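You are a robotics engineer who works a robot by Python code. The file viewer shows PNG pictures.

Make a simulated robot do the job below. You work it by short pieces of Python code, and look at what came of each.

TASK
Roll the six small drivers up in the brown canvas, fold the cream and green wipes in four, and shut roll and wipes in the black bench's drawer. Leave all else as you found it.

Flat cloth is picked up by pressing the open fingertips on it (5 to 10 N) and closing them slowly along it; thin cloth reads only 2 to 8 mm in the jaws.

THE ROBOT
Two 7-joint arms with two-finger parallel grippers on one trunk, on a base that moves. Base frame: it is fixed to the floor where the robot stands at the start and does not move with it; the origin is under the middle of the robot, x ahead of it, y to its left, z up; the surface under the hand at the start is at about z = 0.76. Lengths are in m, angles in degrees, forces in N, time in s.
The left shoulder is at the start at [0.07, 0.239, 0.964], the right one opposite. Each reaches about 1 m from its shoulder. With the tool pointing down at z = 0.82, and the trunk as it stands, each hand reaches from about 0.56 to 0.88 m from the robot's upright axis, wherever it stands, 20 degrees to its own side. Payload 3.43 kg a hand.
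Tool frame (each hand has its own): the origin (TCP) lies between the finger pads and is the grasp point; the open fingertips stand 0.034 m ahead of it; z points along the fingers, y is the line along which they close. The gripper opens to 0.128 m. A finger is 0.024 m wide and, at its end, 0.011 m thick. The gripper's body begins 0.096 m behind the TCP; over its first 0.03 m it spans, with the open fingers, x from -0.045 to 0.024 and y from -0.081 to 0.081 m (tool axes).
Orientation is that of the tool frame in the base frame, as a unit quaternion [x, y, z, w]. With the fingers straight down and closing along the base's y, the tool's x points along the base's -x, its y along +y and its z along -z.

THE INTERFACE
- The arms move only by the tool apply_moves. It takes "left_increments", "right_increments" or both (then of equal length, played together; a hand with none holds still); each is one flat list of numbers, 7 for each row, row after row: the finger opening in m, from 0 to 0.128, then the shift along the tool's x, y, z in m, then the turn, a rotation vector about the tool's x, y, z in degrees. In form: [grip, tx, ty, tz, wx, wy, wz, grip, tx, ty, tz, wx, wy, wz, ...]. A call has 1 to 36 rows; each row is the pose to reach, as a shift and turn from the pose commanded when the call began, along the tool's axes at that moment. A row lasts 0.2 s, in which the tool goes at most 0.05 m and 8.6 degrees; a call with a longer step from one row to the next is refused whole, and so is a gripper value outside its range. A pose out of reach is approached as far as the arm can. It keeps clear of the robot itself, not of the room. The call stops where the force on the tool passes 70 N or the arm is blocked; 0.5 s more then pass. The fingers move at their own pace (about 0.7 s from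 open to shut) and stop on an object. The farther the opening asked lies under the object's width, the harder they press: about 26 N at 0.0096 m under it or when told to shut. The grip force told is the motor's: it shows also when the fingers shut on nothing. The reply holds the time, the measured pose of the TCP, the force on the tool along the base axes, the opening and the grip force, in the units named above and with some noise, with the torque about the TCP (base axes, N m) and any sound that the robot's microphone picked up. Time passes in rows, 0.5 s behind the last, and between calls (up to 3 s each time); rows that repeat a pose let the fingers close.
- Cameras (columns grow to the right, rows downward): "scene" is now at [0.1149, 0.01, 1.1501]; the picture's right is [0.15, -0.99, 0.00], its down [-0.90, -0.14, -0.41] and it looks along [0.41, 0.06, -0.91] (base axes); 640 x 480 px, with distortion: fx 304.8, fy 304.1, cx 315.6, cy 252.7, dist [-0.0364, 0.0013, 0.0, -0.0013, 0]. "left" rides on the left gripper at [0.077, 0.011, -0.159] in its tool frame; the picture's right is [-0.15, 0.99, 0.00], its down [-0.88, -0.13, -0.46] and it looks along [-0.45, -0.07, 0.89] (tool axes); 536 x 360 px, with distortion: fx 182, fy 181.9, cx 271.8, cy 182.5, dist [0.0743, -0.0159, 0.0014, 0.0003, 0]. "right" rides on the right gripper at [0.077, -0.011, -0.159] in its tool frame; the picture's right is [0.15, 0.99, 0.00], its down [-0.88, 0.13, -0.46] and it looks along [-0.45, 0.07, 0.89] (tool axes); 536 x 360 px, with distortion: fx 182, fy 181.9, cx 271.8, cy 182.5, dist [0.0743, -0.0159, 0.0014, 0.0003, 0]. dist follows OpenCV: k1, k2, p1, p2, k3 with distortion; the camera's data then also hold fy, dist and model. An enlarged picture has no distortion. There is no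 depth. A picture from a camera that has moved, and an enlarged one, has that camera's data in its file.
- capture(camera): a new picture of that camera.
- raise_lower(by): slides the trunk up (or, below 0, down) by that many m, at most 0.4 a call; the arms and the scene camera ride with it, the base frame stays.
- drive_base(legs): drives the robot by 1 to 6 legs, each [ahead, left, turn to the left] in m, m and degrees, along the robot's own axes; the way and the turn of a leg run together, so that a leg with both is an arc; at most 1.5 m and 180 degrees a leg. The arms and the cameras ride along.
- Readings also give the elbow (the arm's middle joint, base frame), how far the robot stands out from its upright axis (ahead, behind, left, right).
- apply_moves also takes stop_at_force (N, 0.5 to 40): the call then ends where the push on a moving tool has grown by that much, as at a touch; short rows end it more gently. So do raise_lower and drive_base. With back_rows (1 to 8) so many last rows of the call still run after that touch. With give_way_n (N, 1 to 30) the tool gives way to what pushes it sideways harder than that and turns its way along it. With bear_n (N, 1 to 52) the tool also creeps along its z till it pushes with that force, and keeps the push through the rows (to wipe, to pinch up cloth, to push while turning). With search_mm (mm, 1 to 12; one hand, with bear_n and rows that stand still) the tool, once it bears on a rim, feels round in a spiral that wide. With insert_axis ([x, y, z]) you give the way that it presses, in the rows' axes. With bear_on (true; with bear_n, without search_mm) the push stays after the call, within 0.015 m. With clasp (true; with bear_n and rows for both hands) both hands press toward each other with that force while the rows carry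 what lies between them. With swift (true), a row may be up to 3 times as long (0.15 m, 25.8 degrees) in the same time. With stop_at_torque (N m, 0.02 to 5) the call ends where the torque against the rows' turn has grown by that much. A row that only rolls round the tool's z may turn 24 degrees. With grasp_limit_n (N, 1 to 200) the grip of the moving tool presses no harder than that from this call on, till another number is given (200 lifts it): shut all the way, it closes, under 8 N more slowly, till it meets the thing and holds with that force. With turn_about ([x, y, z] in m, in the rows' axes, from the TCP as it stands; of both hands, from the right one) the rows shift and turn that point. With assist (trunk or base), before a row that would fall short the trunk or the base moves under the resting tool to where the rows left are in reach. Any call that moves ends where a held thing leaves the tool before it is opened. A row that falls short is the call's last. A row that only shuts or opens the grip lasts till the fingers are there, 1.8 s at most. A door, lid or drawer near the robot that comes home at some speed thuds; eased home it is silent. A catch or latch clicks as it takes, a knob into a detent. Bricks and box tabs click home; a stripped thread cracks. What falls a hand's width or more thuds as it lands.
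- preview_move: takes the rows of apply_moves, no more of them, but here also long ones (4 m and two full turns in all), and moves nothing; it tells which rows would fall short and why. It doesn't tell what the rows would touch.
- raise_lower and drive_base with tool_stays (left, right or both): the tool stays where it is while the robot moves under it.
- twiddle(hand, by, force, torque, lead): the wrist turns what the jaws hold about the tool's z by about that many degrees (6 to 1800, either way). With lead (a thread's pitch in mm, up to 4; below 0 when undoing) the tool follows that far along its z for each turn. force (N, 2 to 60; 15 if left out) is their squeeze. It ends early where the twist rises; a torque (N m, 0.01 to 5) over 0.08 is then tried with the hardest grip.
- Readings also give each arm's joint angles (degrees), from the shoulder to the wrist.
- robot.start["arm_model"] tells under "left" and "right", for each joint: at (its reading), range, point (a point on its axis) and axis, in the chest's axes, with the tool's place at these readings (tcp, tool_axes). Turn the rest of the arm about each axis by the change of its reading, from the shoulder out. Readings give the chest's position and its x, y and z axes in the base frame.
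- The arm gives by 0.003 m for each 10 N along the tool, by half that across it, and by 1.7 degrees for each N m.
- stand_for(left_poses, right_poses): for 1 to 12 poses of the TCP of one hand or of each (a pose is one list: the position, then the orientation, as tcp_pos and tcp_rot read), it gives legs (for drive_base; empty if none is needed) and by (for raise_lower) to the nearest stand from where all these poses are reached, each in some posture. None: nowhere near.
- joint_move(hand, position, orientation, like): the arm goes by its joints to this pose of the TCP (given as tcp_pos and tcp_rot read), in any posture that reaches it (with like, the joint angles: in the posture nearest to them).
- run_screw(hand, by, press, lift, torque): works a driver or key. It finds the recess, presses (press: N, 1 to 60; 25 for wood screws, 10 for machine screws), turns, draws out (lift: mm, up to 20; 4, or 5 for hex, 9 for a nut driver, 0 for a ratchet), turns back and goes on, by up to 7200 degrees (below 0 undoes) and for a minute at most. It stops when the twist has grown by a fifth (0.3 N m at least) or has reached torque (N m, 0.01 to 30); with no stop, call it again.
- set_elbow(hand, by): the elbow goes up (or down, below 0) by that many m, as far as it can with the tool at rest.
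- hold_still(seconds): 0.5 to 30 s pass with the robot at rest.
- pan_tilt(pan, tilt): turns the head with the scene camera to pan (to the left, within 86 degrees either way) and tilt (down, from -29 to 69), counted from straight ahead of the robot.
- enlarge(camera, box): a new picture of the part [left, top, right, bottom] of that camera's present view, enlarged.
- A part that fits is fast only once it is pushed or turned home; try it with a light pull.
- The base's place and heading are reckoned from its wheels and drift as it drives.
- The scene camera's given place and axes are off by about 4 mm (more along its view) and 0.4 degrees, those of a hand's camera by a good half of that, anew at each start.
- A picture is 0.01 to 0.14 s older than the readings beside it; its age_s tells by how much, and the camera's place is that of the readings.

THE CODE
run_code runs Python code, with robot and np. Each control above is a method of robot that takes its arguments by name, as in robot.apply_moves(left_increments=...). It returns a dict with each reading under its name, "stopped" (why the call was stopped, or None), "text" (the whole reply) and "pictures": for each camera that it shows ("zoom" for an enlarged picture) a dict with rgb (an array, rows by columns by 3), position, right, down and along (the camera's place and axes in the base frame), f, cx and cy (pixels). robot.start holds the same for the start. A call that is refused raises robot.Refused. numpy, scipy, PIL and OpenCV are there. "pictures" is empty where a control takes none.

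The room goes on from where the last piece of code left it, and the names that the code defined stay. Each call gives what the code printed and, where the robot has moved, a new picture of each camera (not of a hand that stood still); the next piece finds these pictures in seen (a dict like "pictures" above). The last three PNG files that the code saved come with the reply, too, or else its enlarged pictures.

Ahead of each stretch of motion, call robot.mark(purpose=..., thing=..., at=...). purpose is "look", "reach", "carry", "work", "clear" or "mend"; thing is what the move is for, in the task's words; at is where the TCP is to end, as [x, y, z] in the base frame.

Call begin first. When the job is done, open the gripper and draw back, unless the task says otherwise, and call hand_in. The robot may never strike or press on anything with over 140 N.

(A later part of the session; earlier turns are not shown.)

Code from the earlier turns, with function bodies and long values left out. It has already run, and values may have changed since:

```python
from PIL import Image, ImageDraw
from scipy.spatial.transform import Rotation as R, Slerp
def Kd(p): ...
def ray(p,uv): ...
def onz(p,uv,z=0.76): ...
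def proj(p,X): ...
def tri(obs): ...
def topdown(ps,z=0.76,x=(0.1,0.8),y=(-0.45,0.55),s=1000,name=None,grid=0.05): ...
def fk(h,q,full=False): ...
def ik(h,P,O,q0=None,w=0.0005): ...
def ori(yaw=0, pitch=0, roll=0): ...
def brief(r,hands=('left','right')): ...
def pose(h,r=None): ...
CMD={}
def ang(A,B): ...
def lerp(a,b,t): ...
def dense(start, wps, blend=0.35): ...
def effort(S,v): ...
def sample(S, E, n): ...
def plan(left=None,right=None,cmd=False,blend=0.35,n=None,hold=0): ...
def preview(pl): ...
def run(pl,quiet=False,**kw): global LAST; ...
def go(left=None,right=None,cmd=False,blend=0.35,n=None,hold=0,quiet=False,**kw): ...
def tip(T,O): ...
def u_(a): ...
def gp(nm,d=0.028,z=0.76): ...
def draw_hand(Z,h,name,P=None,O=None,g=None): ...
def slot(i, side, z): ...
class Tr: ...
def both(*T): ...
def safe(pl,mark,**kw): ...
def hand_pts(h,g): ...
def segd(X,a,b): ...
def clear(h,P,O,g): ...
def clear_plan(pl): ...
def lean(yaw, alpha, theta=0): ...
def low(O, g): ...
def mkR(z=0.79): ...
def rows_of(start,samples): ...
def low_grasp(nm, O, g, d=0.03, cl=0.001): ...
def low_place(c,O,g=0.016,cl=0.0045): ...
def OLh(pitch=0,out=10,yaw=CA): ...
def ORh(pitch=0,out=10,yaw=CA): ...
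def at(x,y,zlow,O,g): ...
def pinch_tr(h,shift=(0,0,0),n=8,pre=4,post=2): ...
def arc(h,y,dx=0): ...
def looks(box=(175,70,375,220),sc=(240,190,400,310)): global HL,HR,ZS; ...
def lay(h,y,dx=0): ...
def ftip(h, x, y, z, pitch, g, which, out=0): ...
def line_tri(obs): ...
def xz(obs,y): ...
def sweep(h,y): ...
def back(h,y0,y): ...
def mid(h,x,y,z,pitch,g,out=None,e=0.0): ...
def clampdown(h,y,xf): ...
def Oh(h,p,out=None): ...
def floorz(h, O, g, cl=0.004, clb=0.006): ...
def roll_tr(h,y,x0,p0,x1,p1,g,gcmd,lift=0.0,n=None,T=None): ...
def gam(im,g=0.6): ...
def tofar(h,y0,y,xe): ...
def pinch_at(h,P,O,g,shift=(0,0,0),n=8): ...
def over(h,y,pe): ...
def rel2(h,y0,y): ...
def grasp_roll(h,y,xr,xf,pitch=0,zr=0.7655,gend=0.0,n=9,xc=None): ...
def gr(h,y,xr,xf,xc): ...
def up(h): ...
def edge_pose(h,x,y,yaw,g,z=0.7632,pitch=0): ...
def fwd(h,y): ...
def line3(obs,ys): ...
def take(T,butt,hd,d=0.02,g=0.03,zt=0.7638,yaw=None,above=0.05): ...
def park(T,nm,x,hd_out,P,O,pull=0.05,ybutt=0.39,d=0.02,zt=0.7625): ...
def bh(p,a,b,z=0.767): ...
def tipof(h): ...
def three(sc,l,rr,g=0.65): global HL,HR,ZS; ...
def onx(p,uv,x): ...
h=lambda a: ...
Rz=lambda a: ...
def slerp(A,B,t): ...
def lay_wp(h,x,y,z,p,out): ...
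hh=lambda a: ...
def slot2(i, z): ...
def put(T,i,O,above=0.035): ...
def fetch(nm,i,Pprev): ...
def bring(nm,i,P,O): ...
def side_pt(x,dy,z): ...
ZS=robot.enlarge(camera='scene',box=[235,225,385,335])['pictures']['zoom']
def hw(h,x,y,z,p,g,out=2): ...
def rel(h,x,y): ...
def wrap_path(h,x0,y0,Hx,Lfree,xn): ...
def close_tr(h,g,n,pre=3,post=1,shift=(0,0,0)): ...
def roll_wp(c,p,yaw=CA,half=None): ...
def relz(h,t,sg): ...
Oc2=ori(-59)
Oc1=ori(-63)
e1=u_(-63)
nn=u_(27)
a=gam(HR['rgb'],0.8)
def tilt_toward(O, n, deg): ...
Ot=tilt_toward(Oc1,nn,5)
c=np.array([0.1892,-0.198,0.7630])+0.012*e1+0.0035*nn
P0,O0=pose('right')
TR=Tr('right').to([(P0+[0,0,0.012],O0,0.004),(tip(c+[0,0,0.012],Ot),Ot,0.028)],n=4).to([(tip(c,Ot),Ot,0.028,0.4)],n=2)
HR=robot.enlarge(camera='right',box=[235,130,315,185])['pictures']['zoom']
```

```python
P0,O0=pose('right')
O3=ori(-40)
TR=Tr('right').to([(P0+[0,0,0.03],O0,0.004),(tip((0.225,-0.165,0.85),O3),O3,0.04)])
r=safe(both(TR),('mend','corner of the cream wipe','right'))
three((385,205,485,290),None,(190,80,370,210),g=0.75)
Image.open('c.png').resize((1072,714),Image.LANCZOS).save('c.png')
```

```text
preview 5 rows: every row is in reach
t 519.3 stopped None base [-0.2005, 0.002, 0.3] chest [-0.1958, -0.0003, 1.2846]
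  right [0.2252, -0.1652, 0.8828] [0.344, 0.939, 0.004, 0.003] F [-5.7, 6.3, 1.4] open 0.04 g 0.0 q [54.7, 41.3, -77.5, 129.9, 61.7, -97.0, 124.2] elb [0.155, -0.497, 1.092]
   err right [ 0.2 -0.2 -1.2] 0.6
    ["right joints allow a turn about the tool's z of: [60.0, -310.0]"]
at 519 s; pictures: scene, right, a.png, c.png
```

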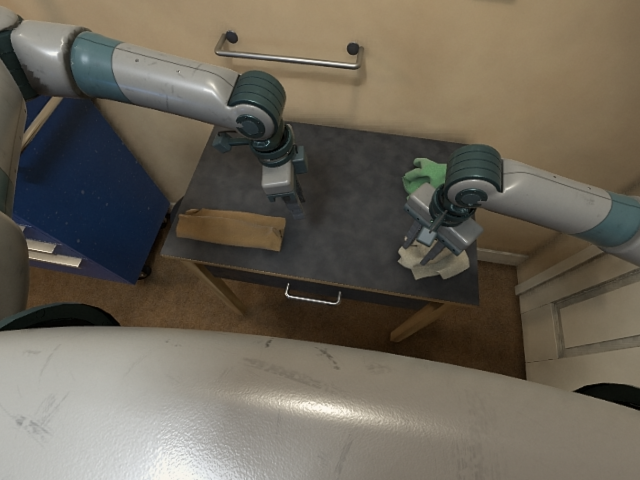

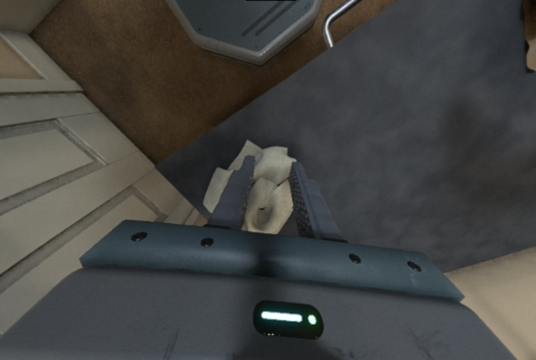

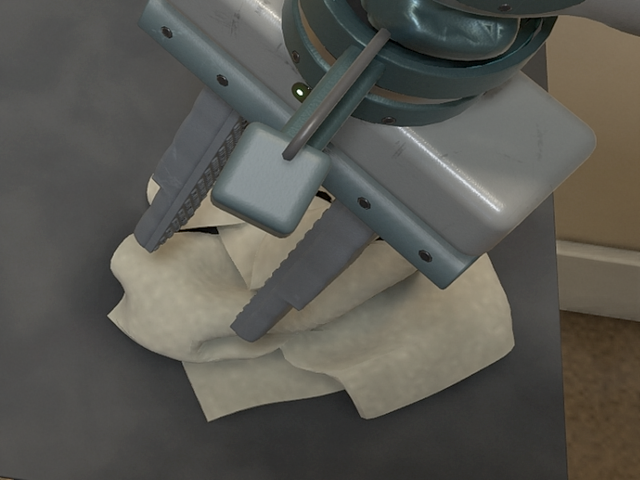

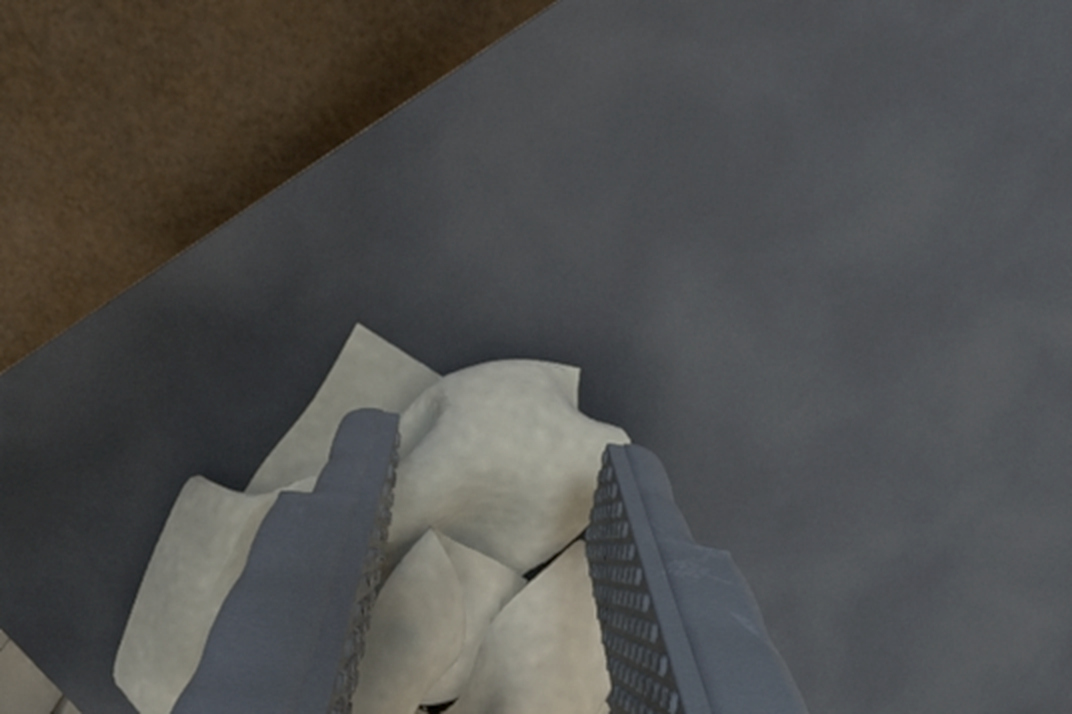

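```python
print('c3',tri([(ZS,(108,316)),(HR,hh((580,367)))]))
print('kink',tri([(ZS,(124,292)),(HR,hh((578,410)))]))
print('edge/bottom',onz(ZS,[(182,361),(145,346)],0.772),onz(HR,[hh((441,377)),hh((510,359))],0.772))
print('c1',tri([(ZS,(209,421)),(HR,hh((358,323)))]))
print('c4',tri([(ZS,(246,288)),(HR,hh((432,529)))]))
```

```text
c3 (array([ 0.2406, -0.1473,  0.7663]), array([0.0021, 0.0021]))
kink (array([ 0.2486, -0.1524,  0.7753]), array([0.0013, 0.0013]))
edge/bottom [[ 0.2197 -0.1807  0.772 ]
 [ 0.2244 -0.1643  0.772 ]] [[ 0.2227 -0.1789  0.772 ]
 [ 0.2284 -0.1603  0.772 ]]
c1 (array([ 0.2011, -0.1962,  0.7532]), array([0.0023, 0.0023]))
c4 (array([ 0.2601, -0.2075,  0.7711]), array([0.0009, 0.0009]))
at 519 s; pictures: none, as the robot has not moved
```

```python
O3=ori(80); nn=u_(-10)
c=np.array([0.2355,-0.1595,0.7645])
TR=Tr('right').to([(tip(c+[0,0,0.05],O3),O3,0.046),(tip(c,O3),O3,0.046,0.4)])
r=safe(both(TR),('reach','corner of the cream wipe','right'))
HR=robot.enlarge(camera='right',box=[220,110,340,200])['pictures']['zoom']; Image.fromarray(gam(HR['rgb'],0.8)).save('b.png')
ZS=robot.enlarge(camera='scene',box=[375,225,455,290])['pictures']['zoom']; Image.fromarray(gam(ZS['rgb'],0.8)).save('a.png')
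```

```text
preview 19 rows: every row is in reach
t 523.8 stopped None base [-0.2005, 0.002, 0.3] chest [-0.1958, -0.0003, 1.284]
  right [0.2356, -0.1589, 0.7982] [-0.641, 0.767, 0.002, -0.002] F [-0.1, 1.6, 3.7] open 0.0459 g 0.1 q [62.7, 39.1, -99.2, 119.9, 58.0, -78.8, 6.1] elb [0.182, -0.483, 1.118]
   err right [ 0.1  0.6 -0.3] 0.4
    ["right joints allow a turn about the tool's z of: [200.0, -200.0]"]
at 524 s; pictures: scene, right, b.png, a.png
```

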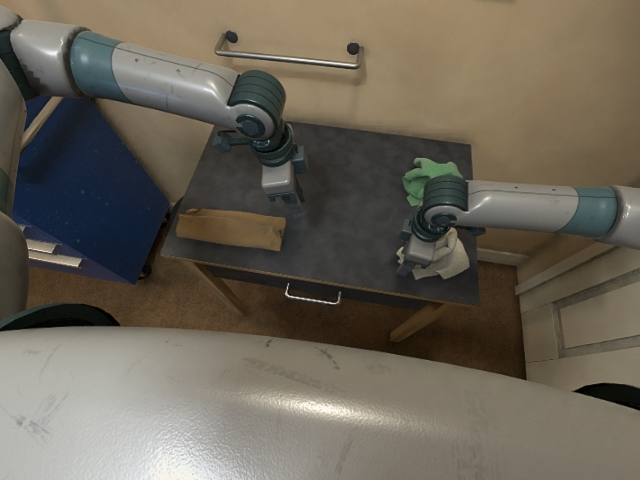

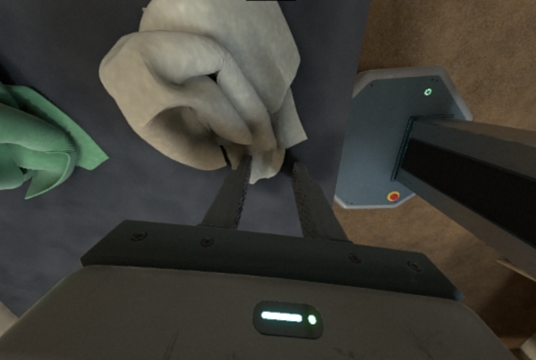

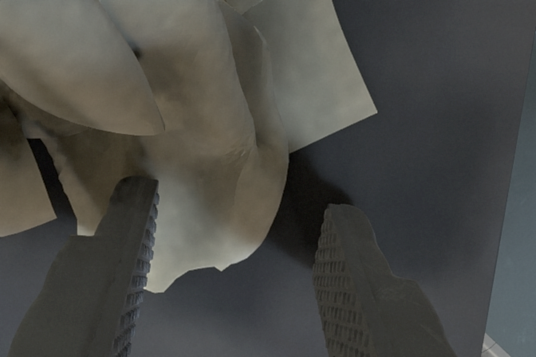

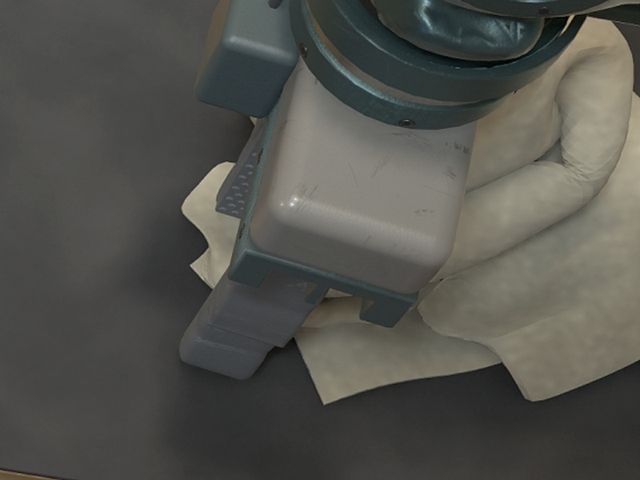

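```python
HR=robot.enlarge(camera='right',box=[243,150,298,190])['pictures']['zoom']; Image.fromarray(gam(HR['rgb'],0.7)).resize((1072,714),Image.LANCZOS).save('b.png')
HL=robot.enlarge(camera='left',box=[230,205,290,240])['pictures']['zoom']; Image.fromarray(gam(HL['rgb'],0.7)).save('c.png')
ZS=robot.enlarge(camera='scene',box=[390,243,420,278])['pictures']['zoom']; Image.fromarray(gam(ZS['rgb'],0.8)).save('a.png')
```

```text
at 524 s; pictures: b.png, c.png, a.png
```

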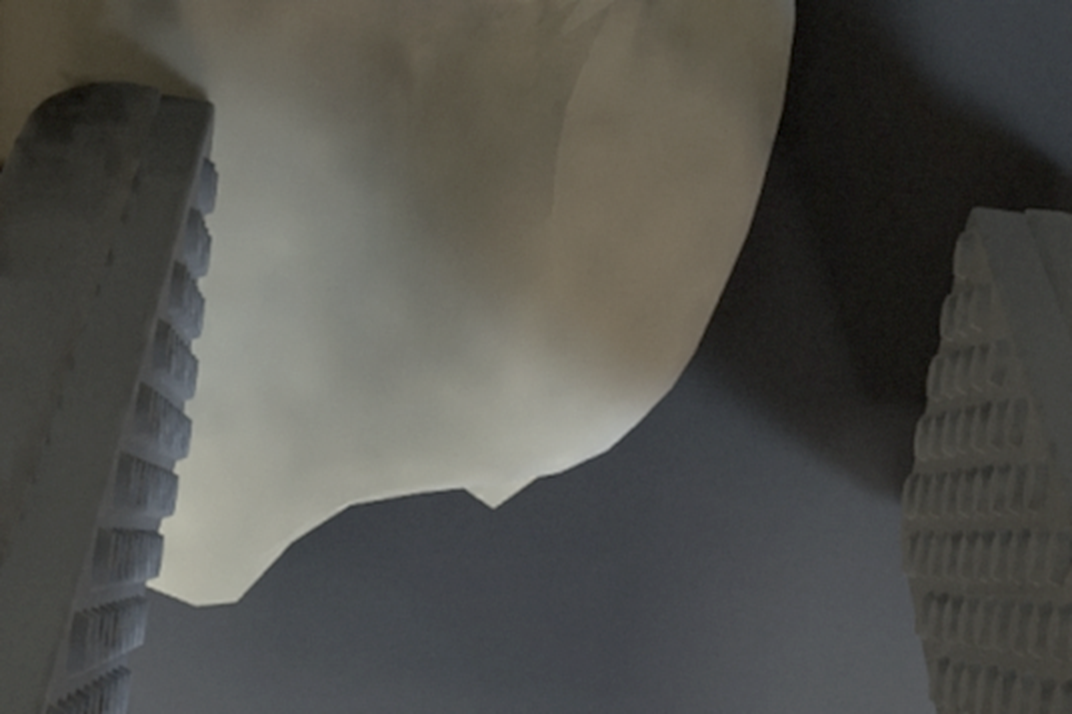

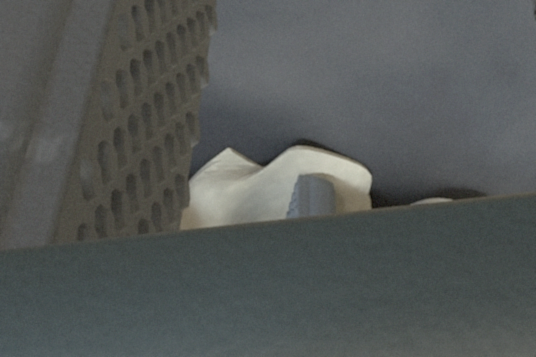

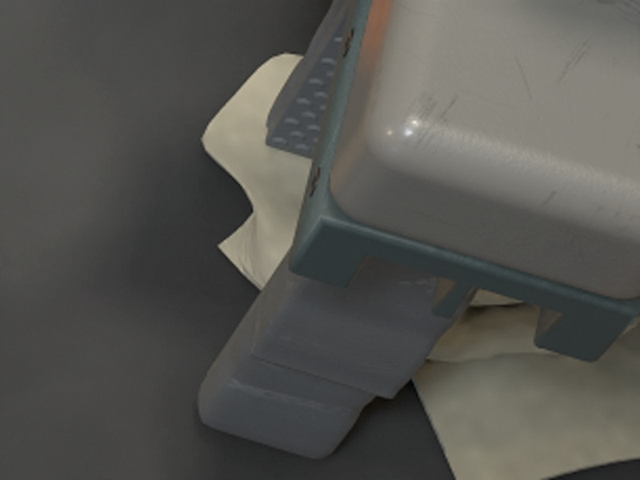

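```python
r=safe(both(pinch_tr('right',0.012*nn,n=7,pre=3,post=2)),('reach','corner of the cream wipe','right'),bear_n=7,grasp_limit_n=16)
HR=robot.enlarge(camera='right',box=[220,110,340,200])['pictures']['zoom']; Image.fromarray(gam(HR['rgb'],0.8)).save('b.png'); print(tipof('right'))
HL=robot.enlarge(camera='left',box=[230,205,290,240])['pictures']['zoom']; Image.fromarray(gam(HL['rgb'],0.7)).save('c.png')
ZS=robot.enlarge(camera='scene',box=[385,235,435,280])['pictures']['zoom']; Image.fromarray(gam(ZS['rgb'],0.8)).save('a.png')
```

```text
preview 12 rows: every row is in reach
t 526.9 stopped None base [-0.2005, 0.002, 0.3] chest [-0.1962, -0.0, 1.284]
  right [0.2466, -0.1608, 0.7975] [-0.643, 0.765, 0.003, -0.001] F [-2.2, 3.6, 5.6] open 0.0027 g 16.2 q [63.1, 39.0, -98.8, 118.2, 58.9, -78.2, 4.1] elb [0.184, -0.483, 1.12]
   err right [-0.8  0.2 -0.7] 0.4
    ["right joints allow a turn about the tool's z of: [200.0, -200.0]"]
[ 0.2464 -0.1607  0.7635]
at 527 s; pictures: scene, right, b.png, c.png, a.png
```

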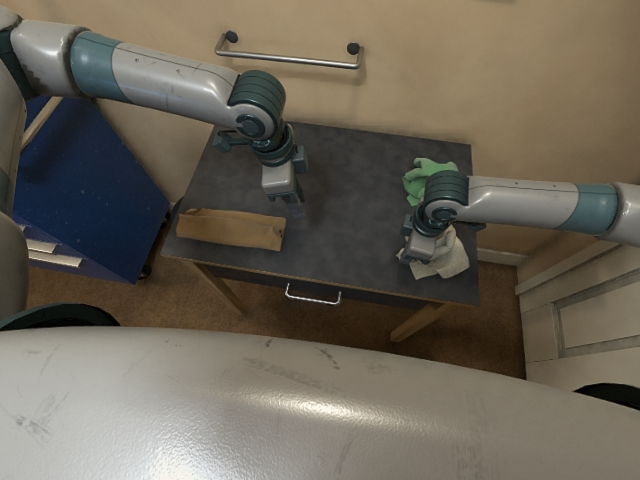

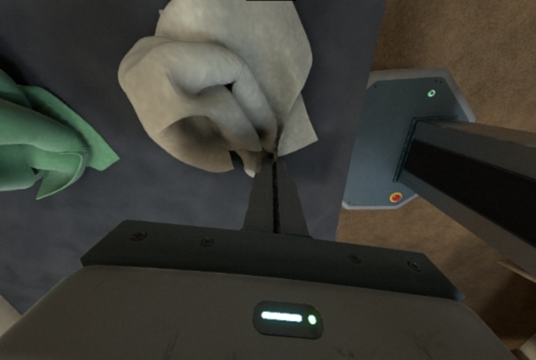

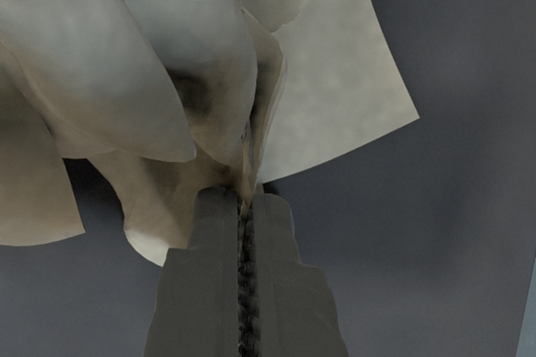

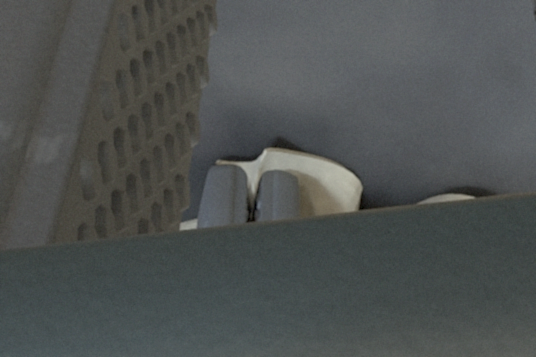

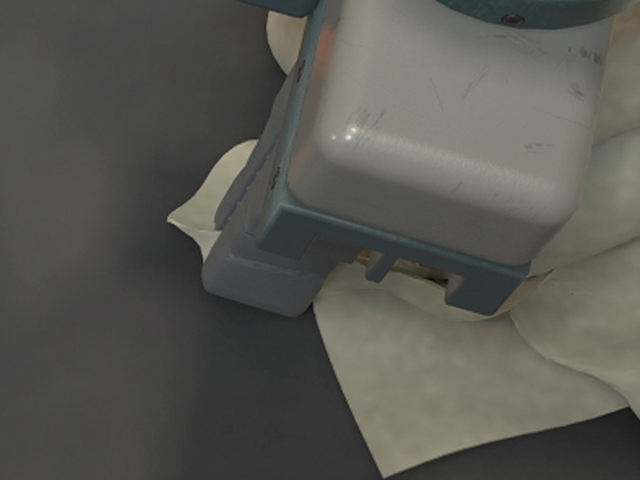

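```python
ORv=ORh(0,5,0); OL75=OLh(0,70,0)
TR=Tr('right').to([(tip((0.265,-0.165,0.93),O3),O3,0.0),(tip((0.33,-0.11,1.12),ORv),ORv,0.0),(tip((0.38,-0.04,1.22),ORv),ORv,0.0,0.5)],n=20)
TL=Tr('left').to([(tip((0.38,0.15,0.97),OL75),OL75,0.04)],n=14)
pl=both(TL,TR); clear_plan(pl)
r=safe(pl,('carry','cream wipe lifted to hang open','right'))
r=robot.hold_still(seconds=1.5)
three((270,10,470,230),(170,60,370,240),(200,60,340,180),g=0.7)
```

```text
clear left {'wall': 0.244, 'rail': 0.168, 'table': 0.14}
 clear right {'wall': 0.244, 'rail': 0.3102, 'table': 0.0218}
 hand-hand 0.186
preview 20 rows: every row is in reach
t 532.3 stopped None base [-0.2004, 0.002, 0.3] chest [-0.1952, 0.001, 1.2848]
  left [0.3801, 0.1808, 0.9811] [0.578, 0.578, -0.407, 0.408] F [-0.7, -1.2, -0.1] open 0.0392 g 0.1 q [54.7, 55.1, -72.2, 93.2, 142.9, -52.1, -88.5] elb [0.094, 0.574, 1.137]
  right [0.3797, -0.0432, 1.2528] [0.707, -0.706, -0.029, -0.033] F [0.3, 1.1, 1.9] open 0.0024 g 15.4 q [105.0, 22.3, -79.3, 94.8, 106.4, -99.7, -13.9] elb [0.264, -0.371, 1.396]
   err left [ 0.1 -1.1 -0.5] 0.4
   err right [-0.3 -0.2 -1.1] 0.3
    ["left joints allow a turn about the tool's z of: [100.0, -270.0]", "right joints allow a turn about the tool's z of: [220.0, -160.0]"]
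at 534 s; pictures: scene, right, left, a.png, b.png, c.png
```

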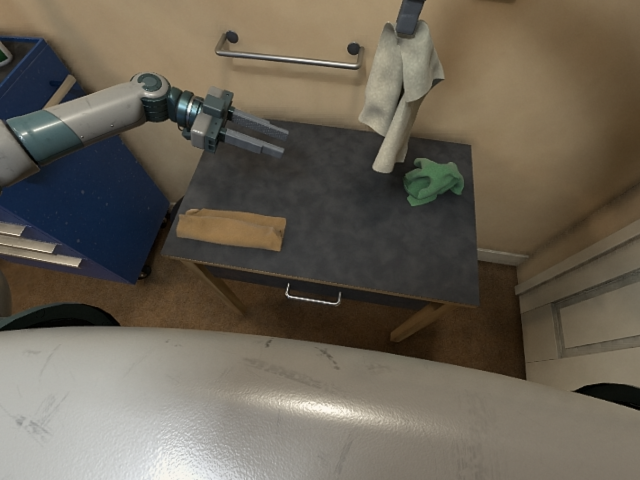

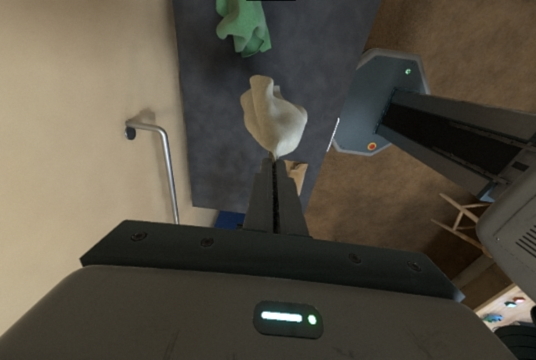

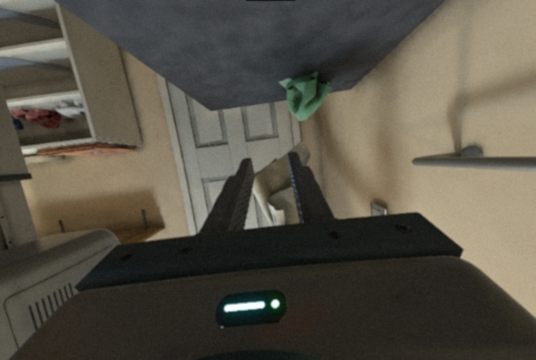

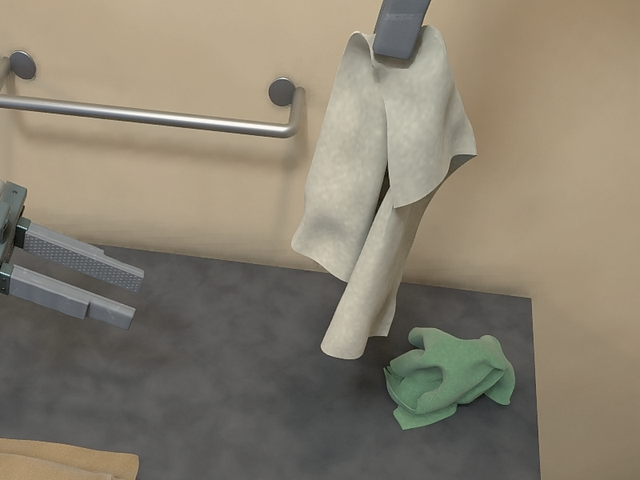

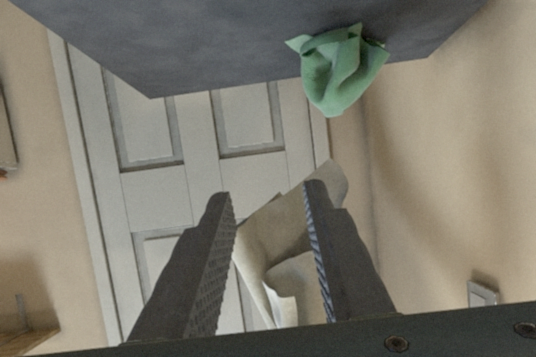

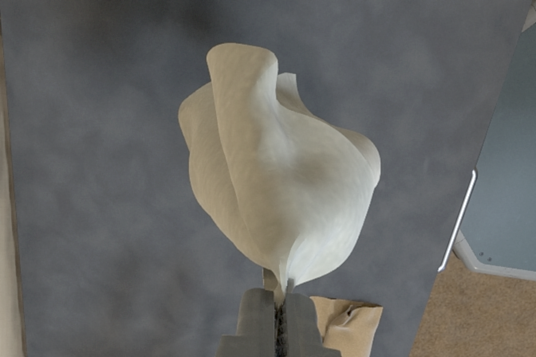

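```python
ZS=robot.enlarge(camera='scene',box=[345,10,455,180])['pictures']['zoom']; Image.fromarray(gam(ZS['rgb'],0.7)).resize((1280,960),Image.LANCZOS).save('a.png')
HL=robot.enlarge(camera='left',box=[235,135,325,230])['pictures']['zoom']; Image.fromarray(gam(HL['rgb'],0.6)).resize((1072,714),Image.LANCZOS).save('b.png')
HR=robot.enlarge(camera='right',box=[230,68,320,168])['pictures']['zoom']; Image.fromarray(gam(HR['rgb'],0.7)).resize((1072,714),Image.LANCZOS).save('c.png')
```

```text
at 534 s; pictures: a.png, b.png, c.png
```

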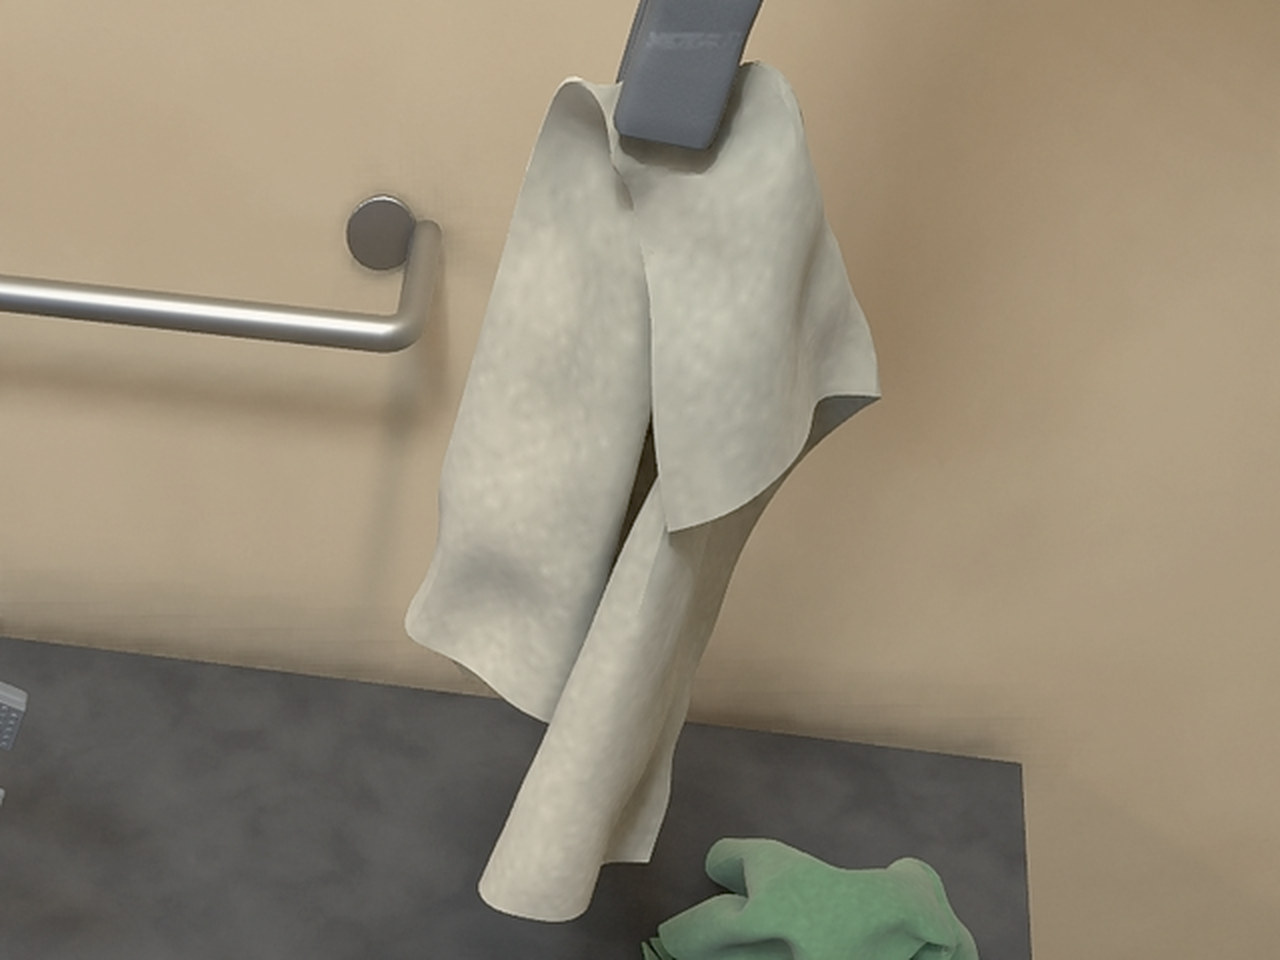

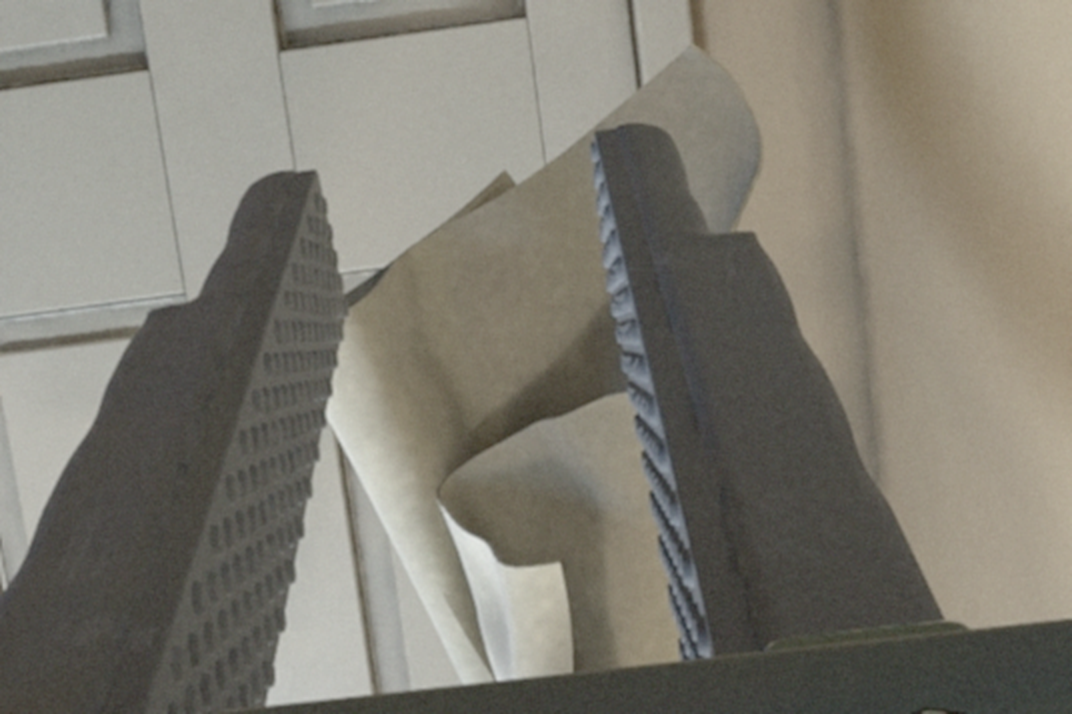

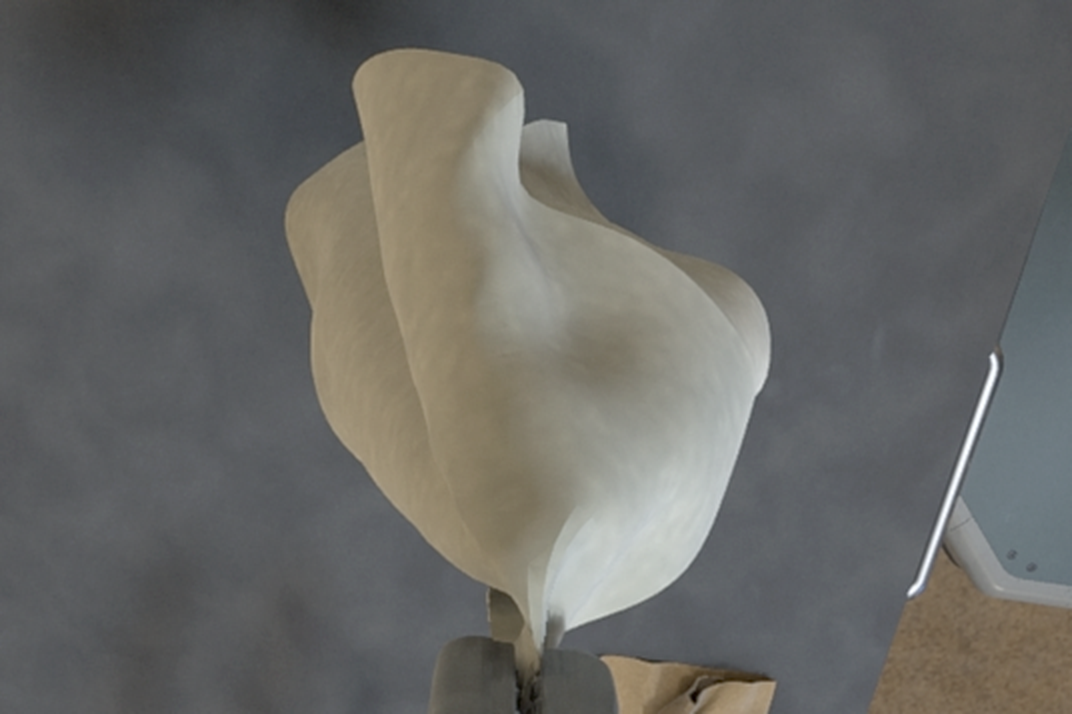

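```python
print('R',tri([(ZS,hh((650,860))),(HL,hh((505,172))),(HR,hh((567,123)))]))
print('Qlobe',tri([(ZS,hh((408,628))),(HL,hh((497,560)))]))
print('Q?',tri([(ZS,hh((460,665))),(HL,hh((562,563)))]),tri([(ZS,hh((415,600))),(HL,hh((562,563)))]))
print('roll',tri([(ZS,hh((548,720))),(HL,hh((440,497)))]))
d=ray(HL,[hh((562,563))])[0]
for y in (0.02,0.0,-0.02,-0.04): X=HL['position']+d*(y-HL['position'][1])/d[1]; print(X.round(3),proj(ZS,X[None])*2)
d=ray(HL,[hh((692,46))])[0]
for y in (0.0,-0.02,-0.04,-0.06): X=HL['position']+d*(y-HL['position'][1])/d[1]; print('S',X.round(3),proj(ZS,X[None])*2,proj(HR,X[None])*2)
for x in (0.34,0.35,0.36,0.37): X=onx(ZS,hh((668,532)),x); print('P',X.round(3),proj(HR,X[None])*2,proj(HL,X[None])*2)
print(tipof('right'))
```

```text
R (array([ 0.3791, -0.1034,  0.9629]), array([0.0032, 0.0019, 0.0027]))
Qlobe (array([0.3688, 0.0017, 1.0656]), array([0.0044, 0.0044]))
Q? (array([ 0.3766, -0.0154,  1.0632]), array([0.0088, 0.0088])) (array([0.3842, 0.0009, 1.067 ]), array([0.002, 0.002]))
roll (array([ 0.349 , -0.0485,  1.056 ]), array([0.0016, 0.0016]))
[0.383 0.02  1.06 ] [[357.0928 619.0089]]
[0.383 0.    1.066] [[417.0377 612.8063]]
[ 0.382 -0.02   1.071] [[478.4522 606.4517]]
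[ 0.382 -0.04   1.077] [[541.3911 599.9393]]
S [0.433 0.    0.937] [[386.7894 778.0267]] [[361.3679 413.084 ]]
S [ 0.435 -0.02   0.935] [[433.7401 782.0323]] [[360.2672 352.3189]]
S [ 0.437 -0.04   0.934] [[480.5608 786.0267]] [[359.1198 288.9731]]
S [ 0.44  -0.06   0.932] [[527.252  790.0102]] [[357.9225 222.8786]]
P [ 0.34  -0.066  1.14 ] [[741.9763 430.8077]] [[457.7338 744.0867]]
P [ 0.35  -0.068  1.132] [[690.3885 403.268 ]] [[485.307  715.4153]]
P [ 0.36  -0.07   1.125] [[640.7087 376.7468]] [[512.8641 686.7606]]
P [ 0.37  -0.071  1.117] [[592.8328 351.1886]] [[540.4051 658.1226]]
[ 0.3799 -0.0402  1.2189]
at 534 s; pictures: none, as the robot has not moved
```

```python
OL80=OLh(0,80,0); tq=np.array([0.376,-0.014,1.077])
TL=Tr('left').to([(tip(tq-0.055*OL80[:,2],OL80),OL80,0.042),(tip(tq-0.028*OL80[:,2],OL80),OL80,0.042,0.6)])
pl=both(TL); clear_plan({**pl,'right':(Tr('right').st,[Tr('right').st]*len(TL.sm))})
r=safe(pl,('reach','corner of the cream wipe','left'))
three((330,80,420,150),(225,125,315,200),None,g=0.65)
```

```text
clear left {'wall': 0.2446, 'rail': 0.1686, 'table': 0.1794}
 clear right {'wall': 0.2448, 'rail': 0.3148, 'table': 0.4578}
 hand-hand 0.133
preview 6 rows: every row is in reach
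t 535.8 stopped None base [-0.2005, 0.002, 0.3] chest [-0.1951, 0.0009, 1.2837]
  left [0.3761, 0.0472, 1.088] [0.543, 0.542, -0.454, 0.453] F [-0.7, -0.8, 0.6] open 0.0421 g 0.1 q [58.8, 46.4, -69.0, 104.1, 139.3, -38.9, -73.1] elb [0.145, 0.53, 1.13]
   err left [0.1 0.1 0.2] 0.2
    ["left joints allow a turn about the tool's z of: [120.0, -260.0]"]
at 536 s; pictures: scene, left, a.png, b.png
```

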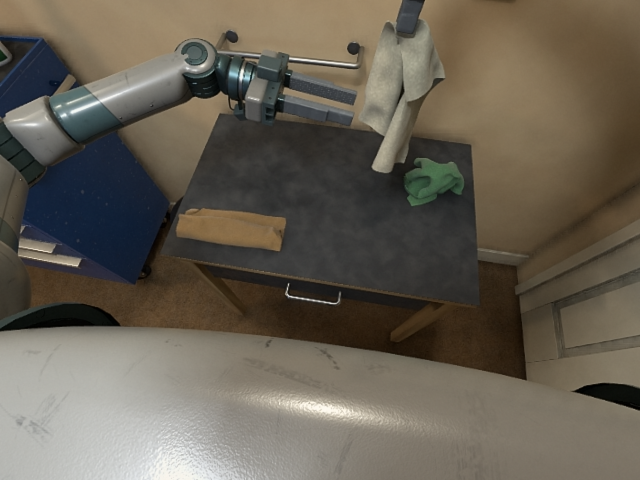

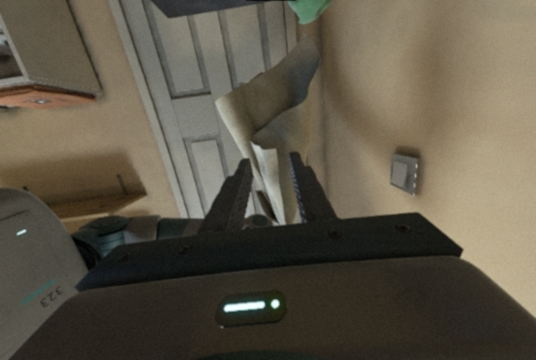

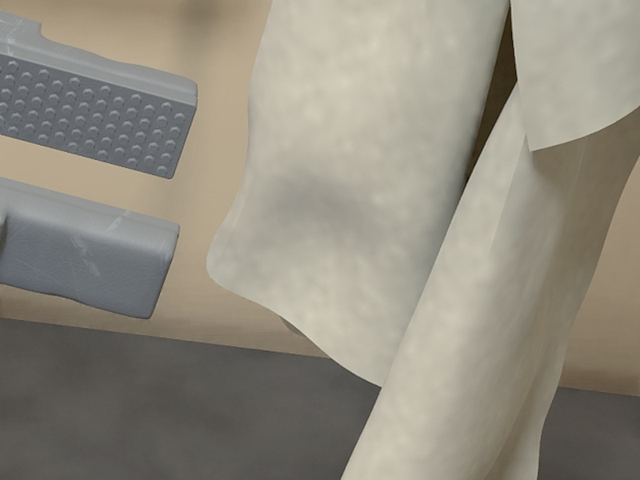

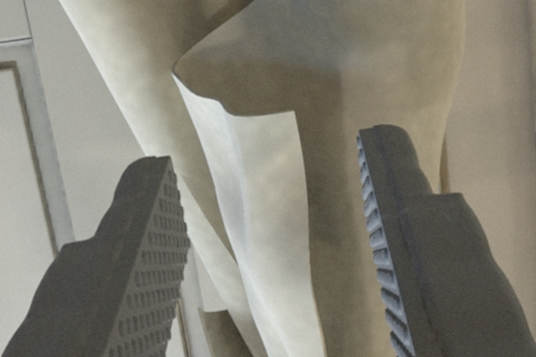

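```python
print(tri([(ZS,(215,245)),(HL,(294,111))]),tri([(ZS,(208,272)),(HL,(228,114))]))
a=np.array([0.3745,-0.021,1.0765]); b=np.array([0.3725,-0.006,1.0785])
TL=Tr('left',cmd=True).to([(tip(a,OL80),OL80,0.034,0.5)],n=3).to([(tip(a+[0,0.002,0],OL80),OL80,0.022)],n=1).to([(tip(b,OL80),OL80,0.0)],n=4).wait(2)
r=safe(both(TL),('reach','corner of the cream wipe','left'),grasp_limit_n=16)
three((330,80,420,150),(225,125,315,200),None,g=0.65)
```

```text
(array([0.3836, 0.0018, 1.0654]), array([0.0011, 0.0011])) (array([0.3692, 0.0028, 1.0655]), array([0.0035, 0.0035]))
preview 10 rows: every row is in reach
t 538.0 stopped None base [-0.2004, 0.002, 0.3] chest [-0.195, 0.0006, 1.2847]
  left [0.3734, 0.027, 1.0841] [0.541, 0.542, -0.457, 0.453] F [-0.8, -1.3, 0.5] open 0.0124 g 14.2 q [59.0, 44.6, -70.4, 104.5, 138.2, -36.7, -72.1] elb [0.153, 0.519, 1.126]
   err left [ 0.9 -0.5 -0.3] 0.3
    ["left joints allow a turn about the tool's z of: [120.0, -260.0]"]
at 538 s; pictures: scene, left, a.png, b.png
```

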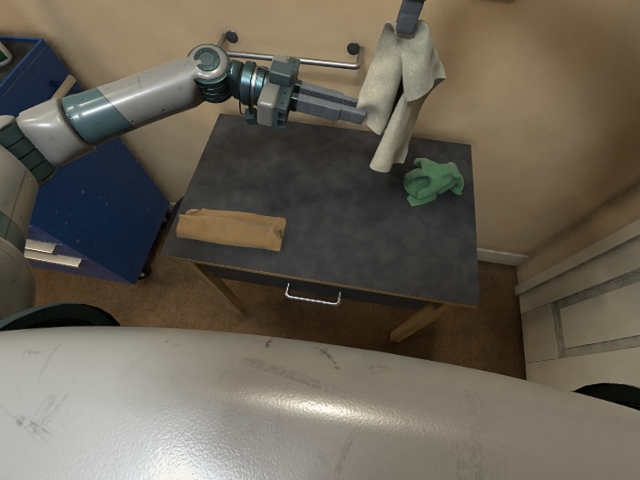

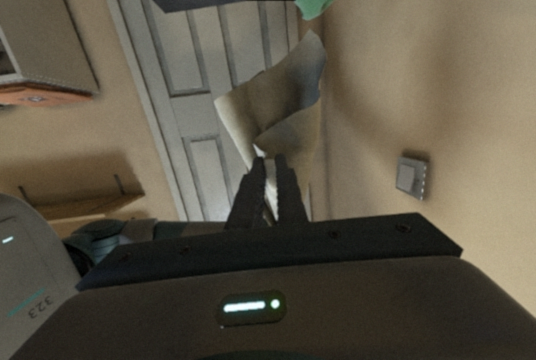

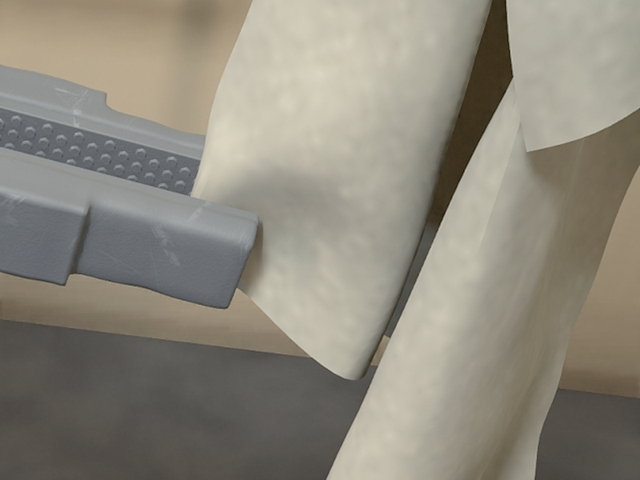

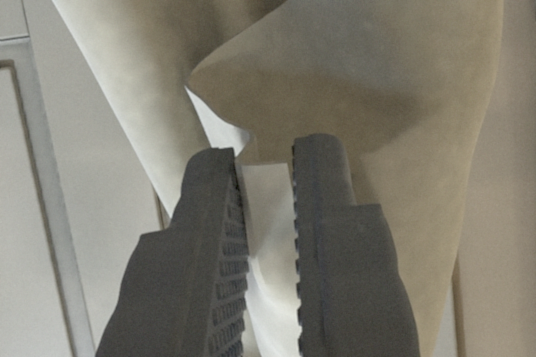

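```python
OLy=OLh(0,80,-50); cq=np.array([0.377,0.002,1.0775])
P0,O0=pose('left')
TL=Tr('left',cmd=True).grip(0.034,2).to([(tip(cq+0.012*OLy[:,2],OLy),OLy,0.034)],n=8).wait(2)
pl=both(TL); clear_plan(pl)
r=safe(pl,('mend','corner of the cream wipe','left'))
three((330,80,420,150),(225,125,315,200),None,g=0.65)
```

```text
clear left {'wall': 0.0604, 'rail': 0.05, 'table': 0.2371}
preview 12 rows: every row is in reach
t 540.9 stopped None base [-0.2005, 0.002, 0.3] chest [-0.1944, 0.0001, 1.2844]
  left [0.3942, 0.0152, 1.0809] [0.72, 0.262, -0.605, 0.219] F [0.5, -0.9, -0.9] open 0.0346 g 0.1 q [69.4, 14.7, -69.1, 50.9, 144.0, -107.0, -94.5] elb [0.267, 0.32, 1.147]
   err left [ 0.6 -0.7 -0.4] 0.1
    ["left joints allow a turn about the tool's z of: [80.0, -270.0]"]
at 541 s; pictures: scene, left, a.png, b.png
```

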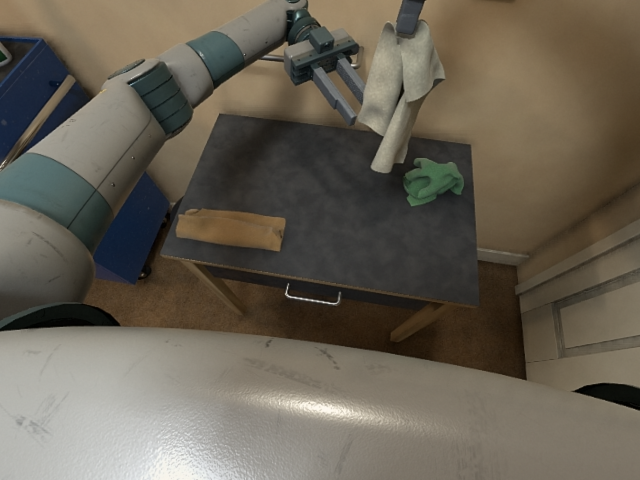

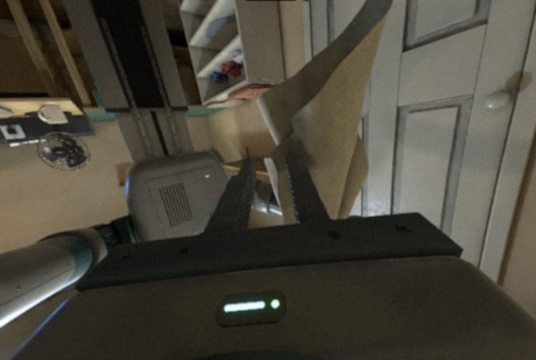

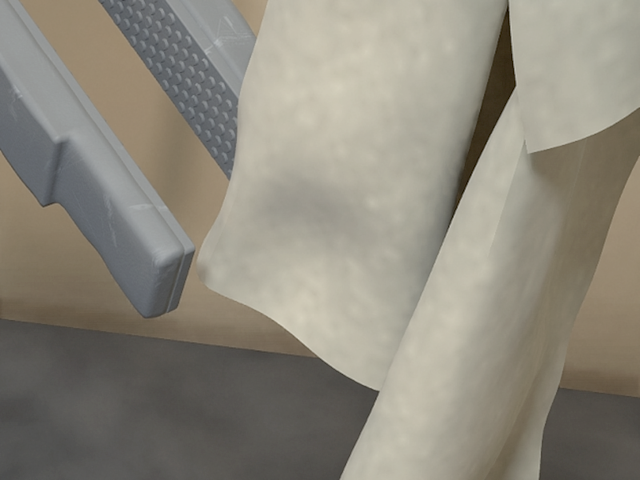

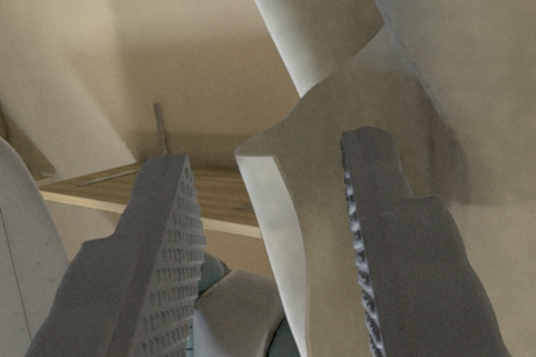

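```python
P0,O0=CMD['left']
TL=Tr('left',cmd=True).to([(P0+0.003*O0[:,2],O0,0.0)],n=3).wait(2)
r=safe(both(TL),('mend','corner of the cream wipe','left'),grasp_limit_n=16)
three((330,80,420,150),(225,125,315,200),None,g=0.65)
```

```text
preview 5 rows: every row is in reach
t 543.7 stopped None base [-0.2005, 0.002, 0.3] chest [-0.1942, -0.0001, 1.2844]
  left [0.3919, 0.0137, 1.0808] [0.719, 0.262, -0.606, 0.218] F [0.7, -1.0, -0.9] open 0.0019 g 15.4 q [69.2, 14.9, -69.0, 51.6, 144.0, -106.6, -94.1] elb [0.267, 0.321, 1.146]
   err left [ 0.6 -0.3  0. ] 0.3
    ["left joints allow a turn about the tool's z of: [80.0, -270.0]"]
at 544 s; pictures: scene, left, a.png, b.png
```

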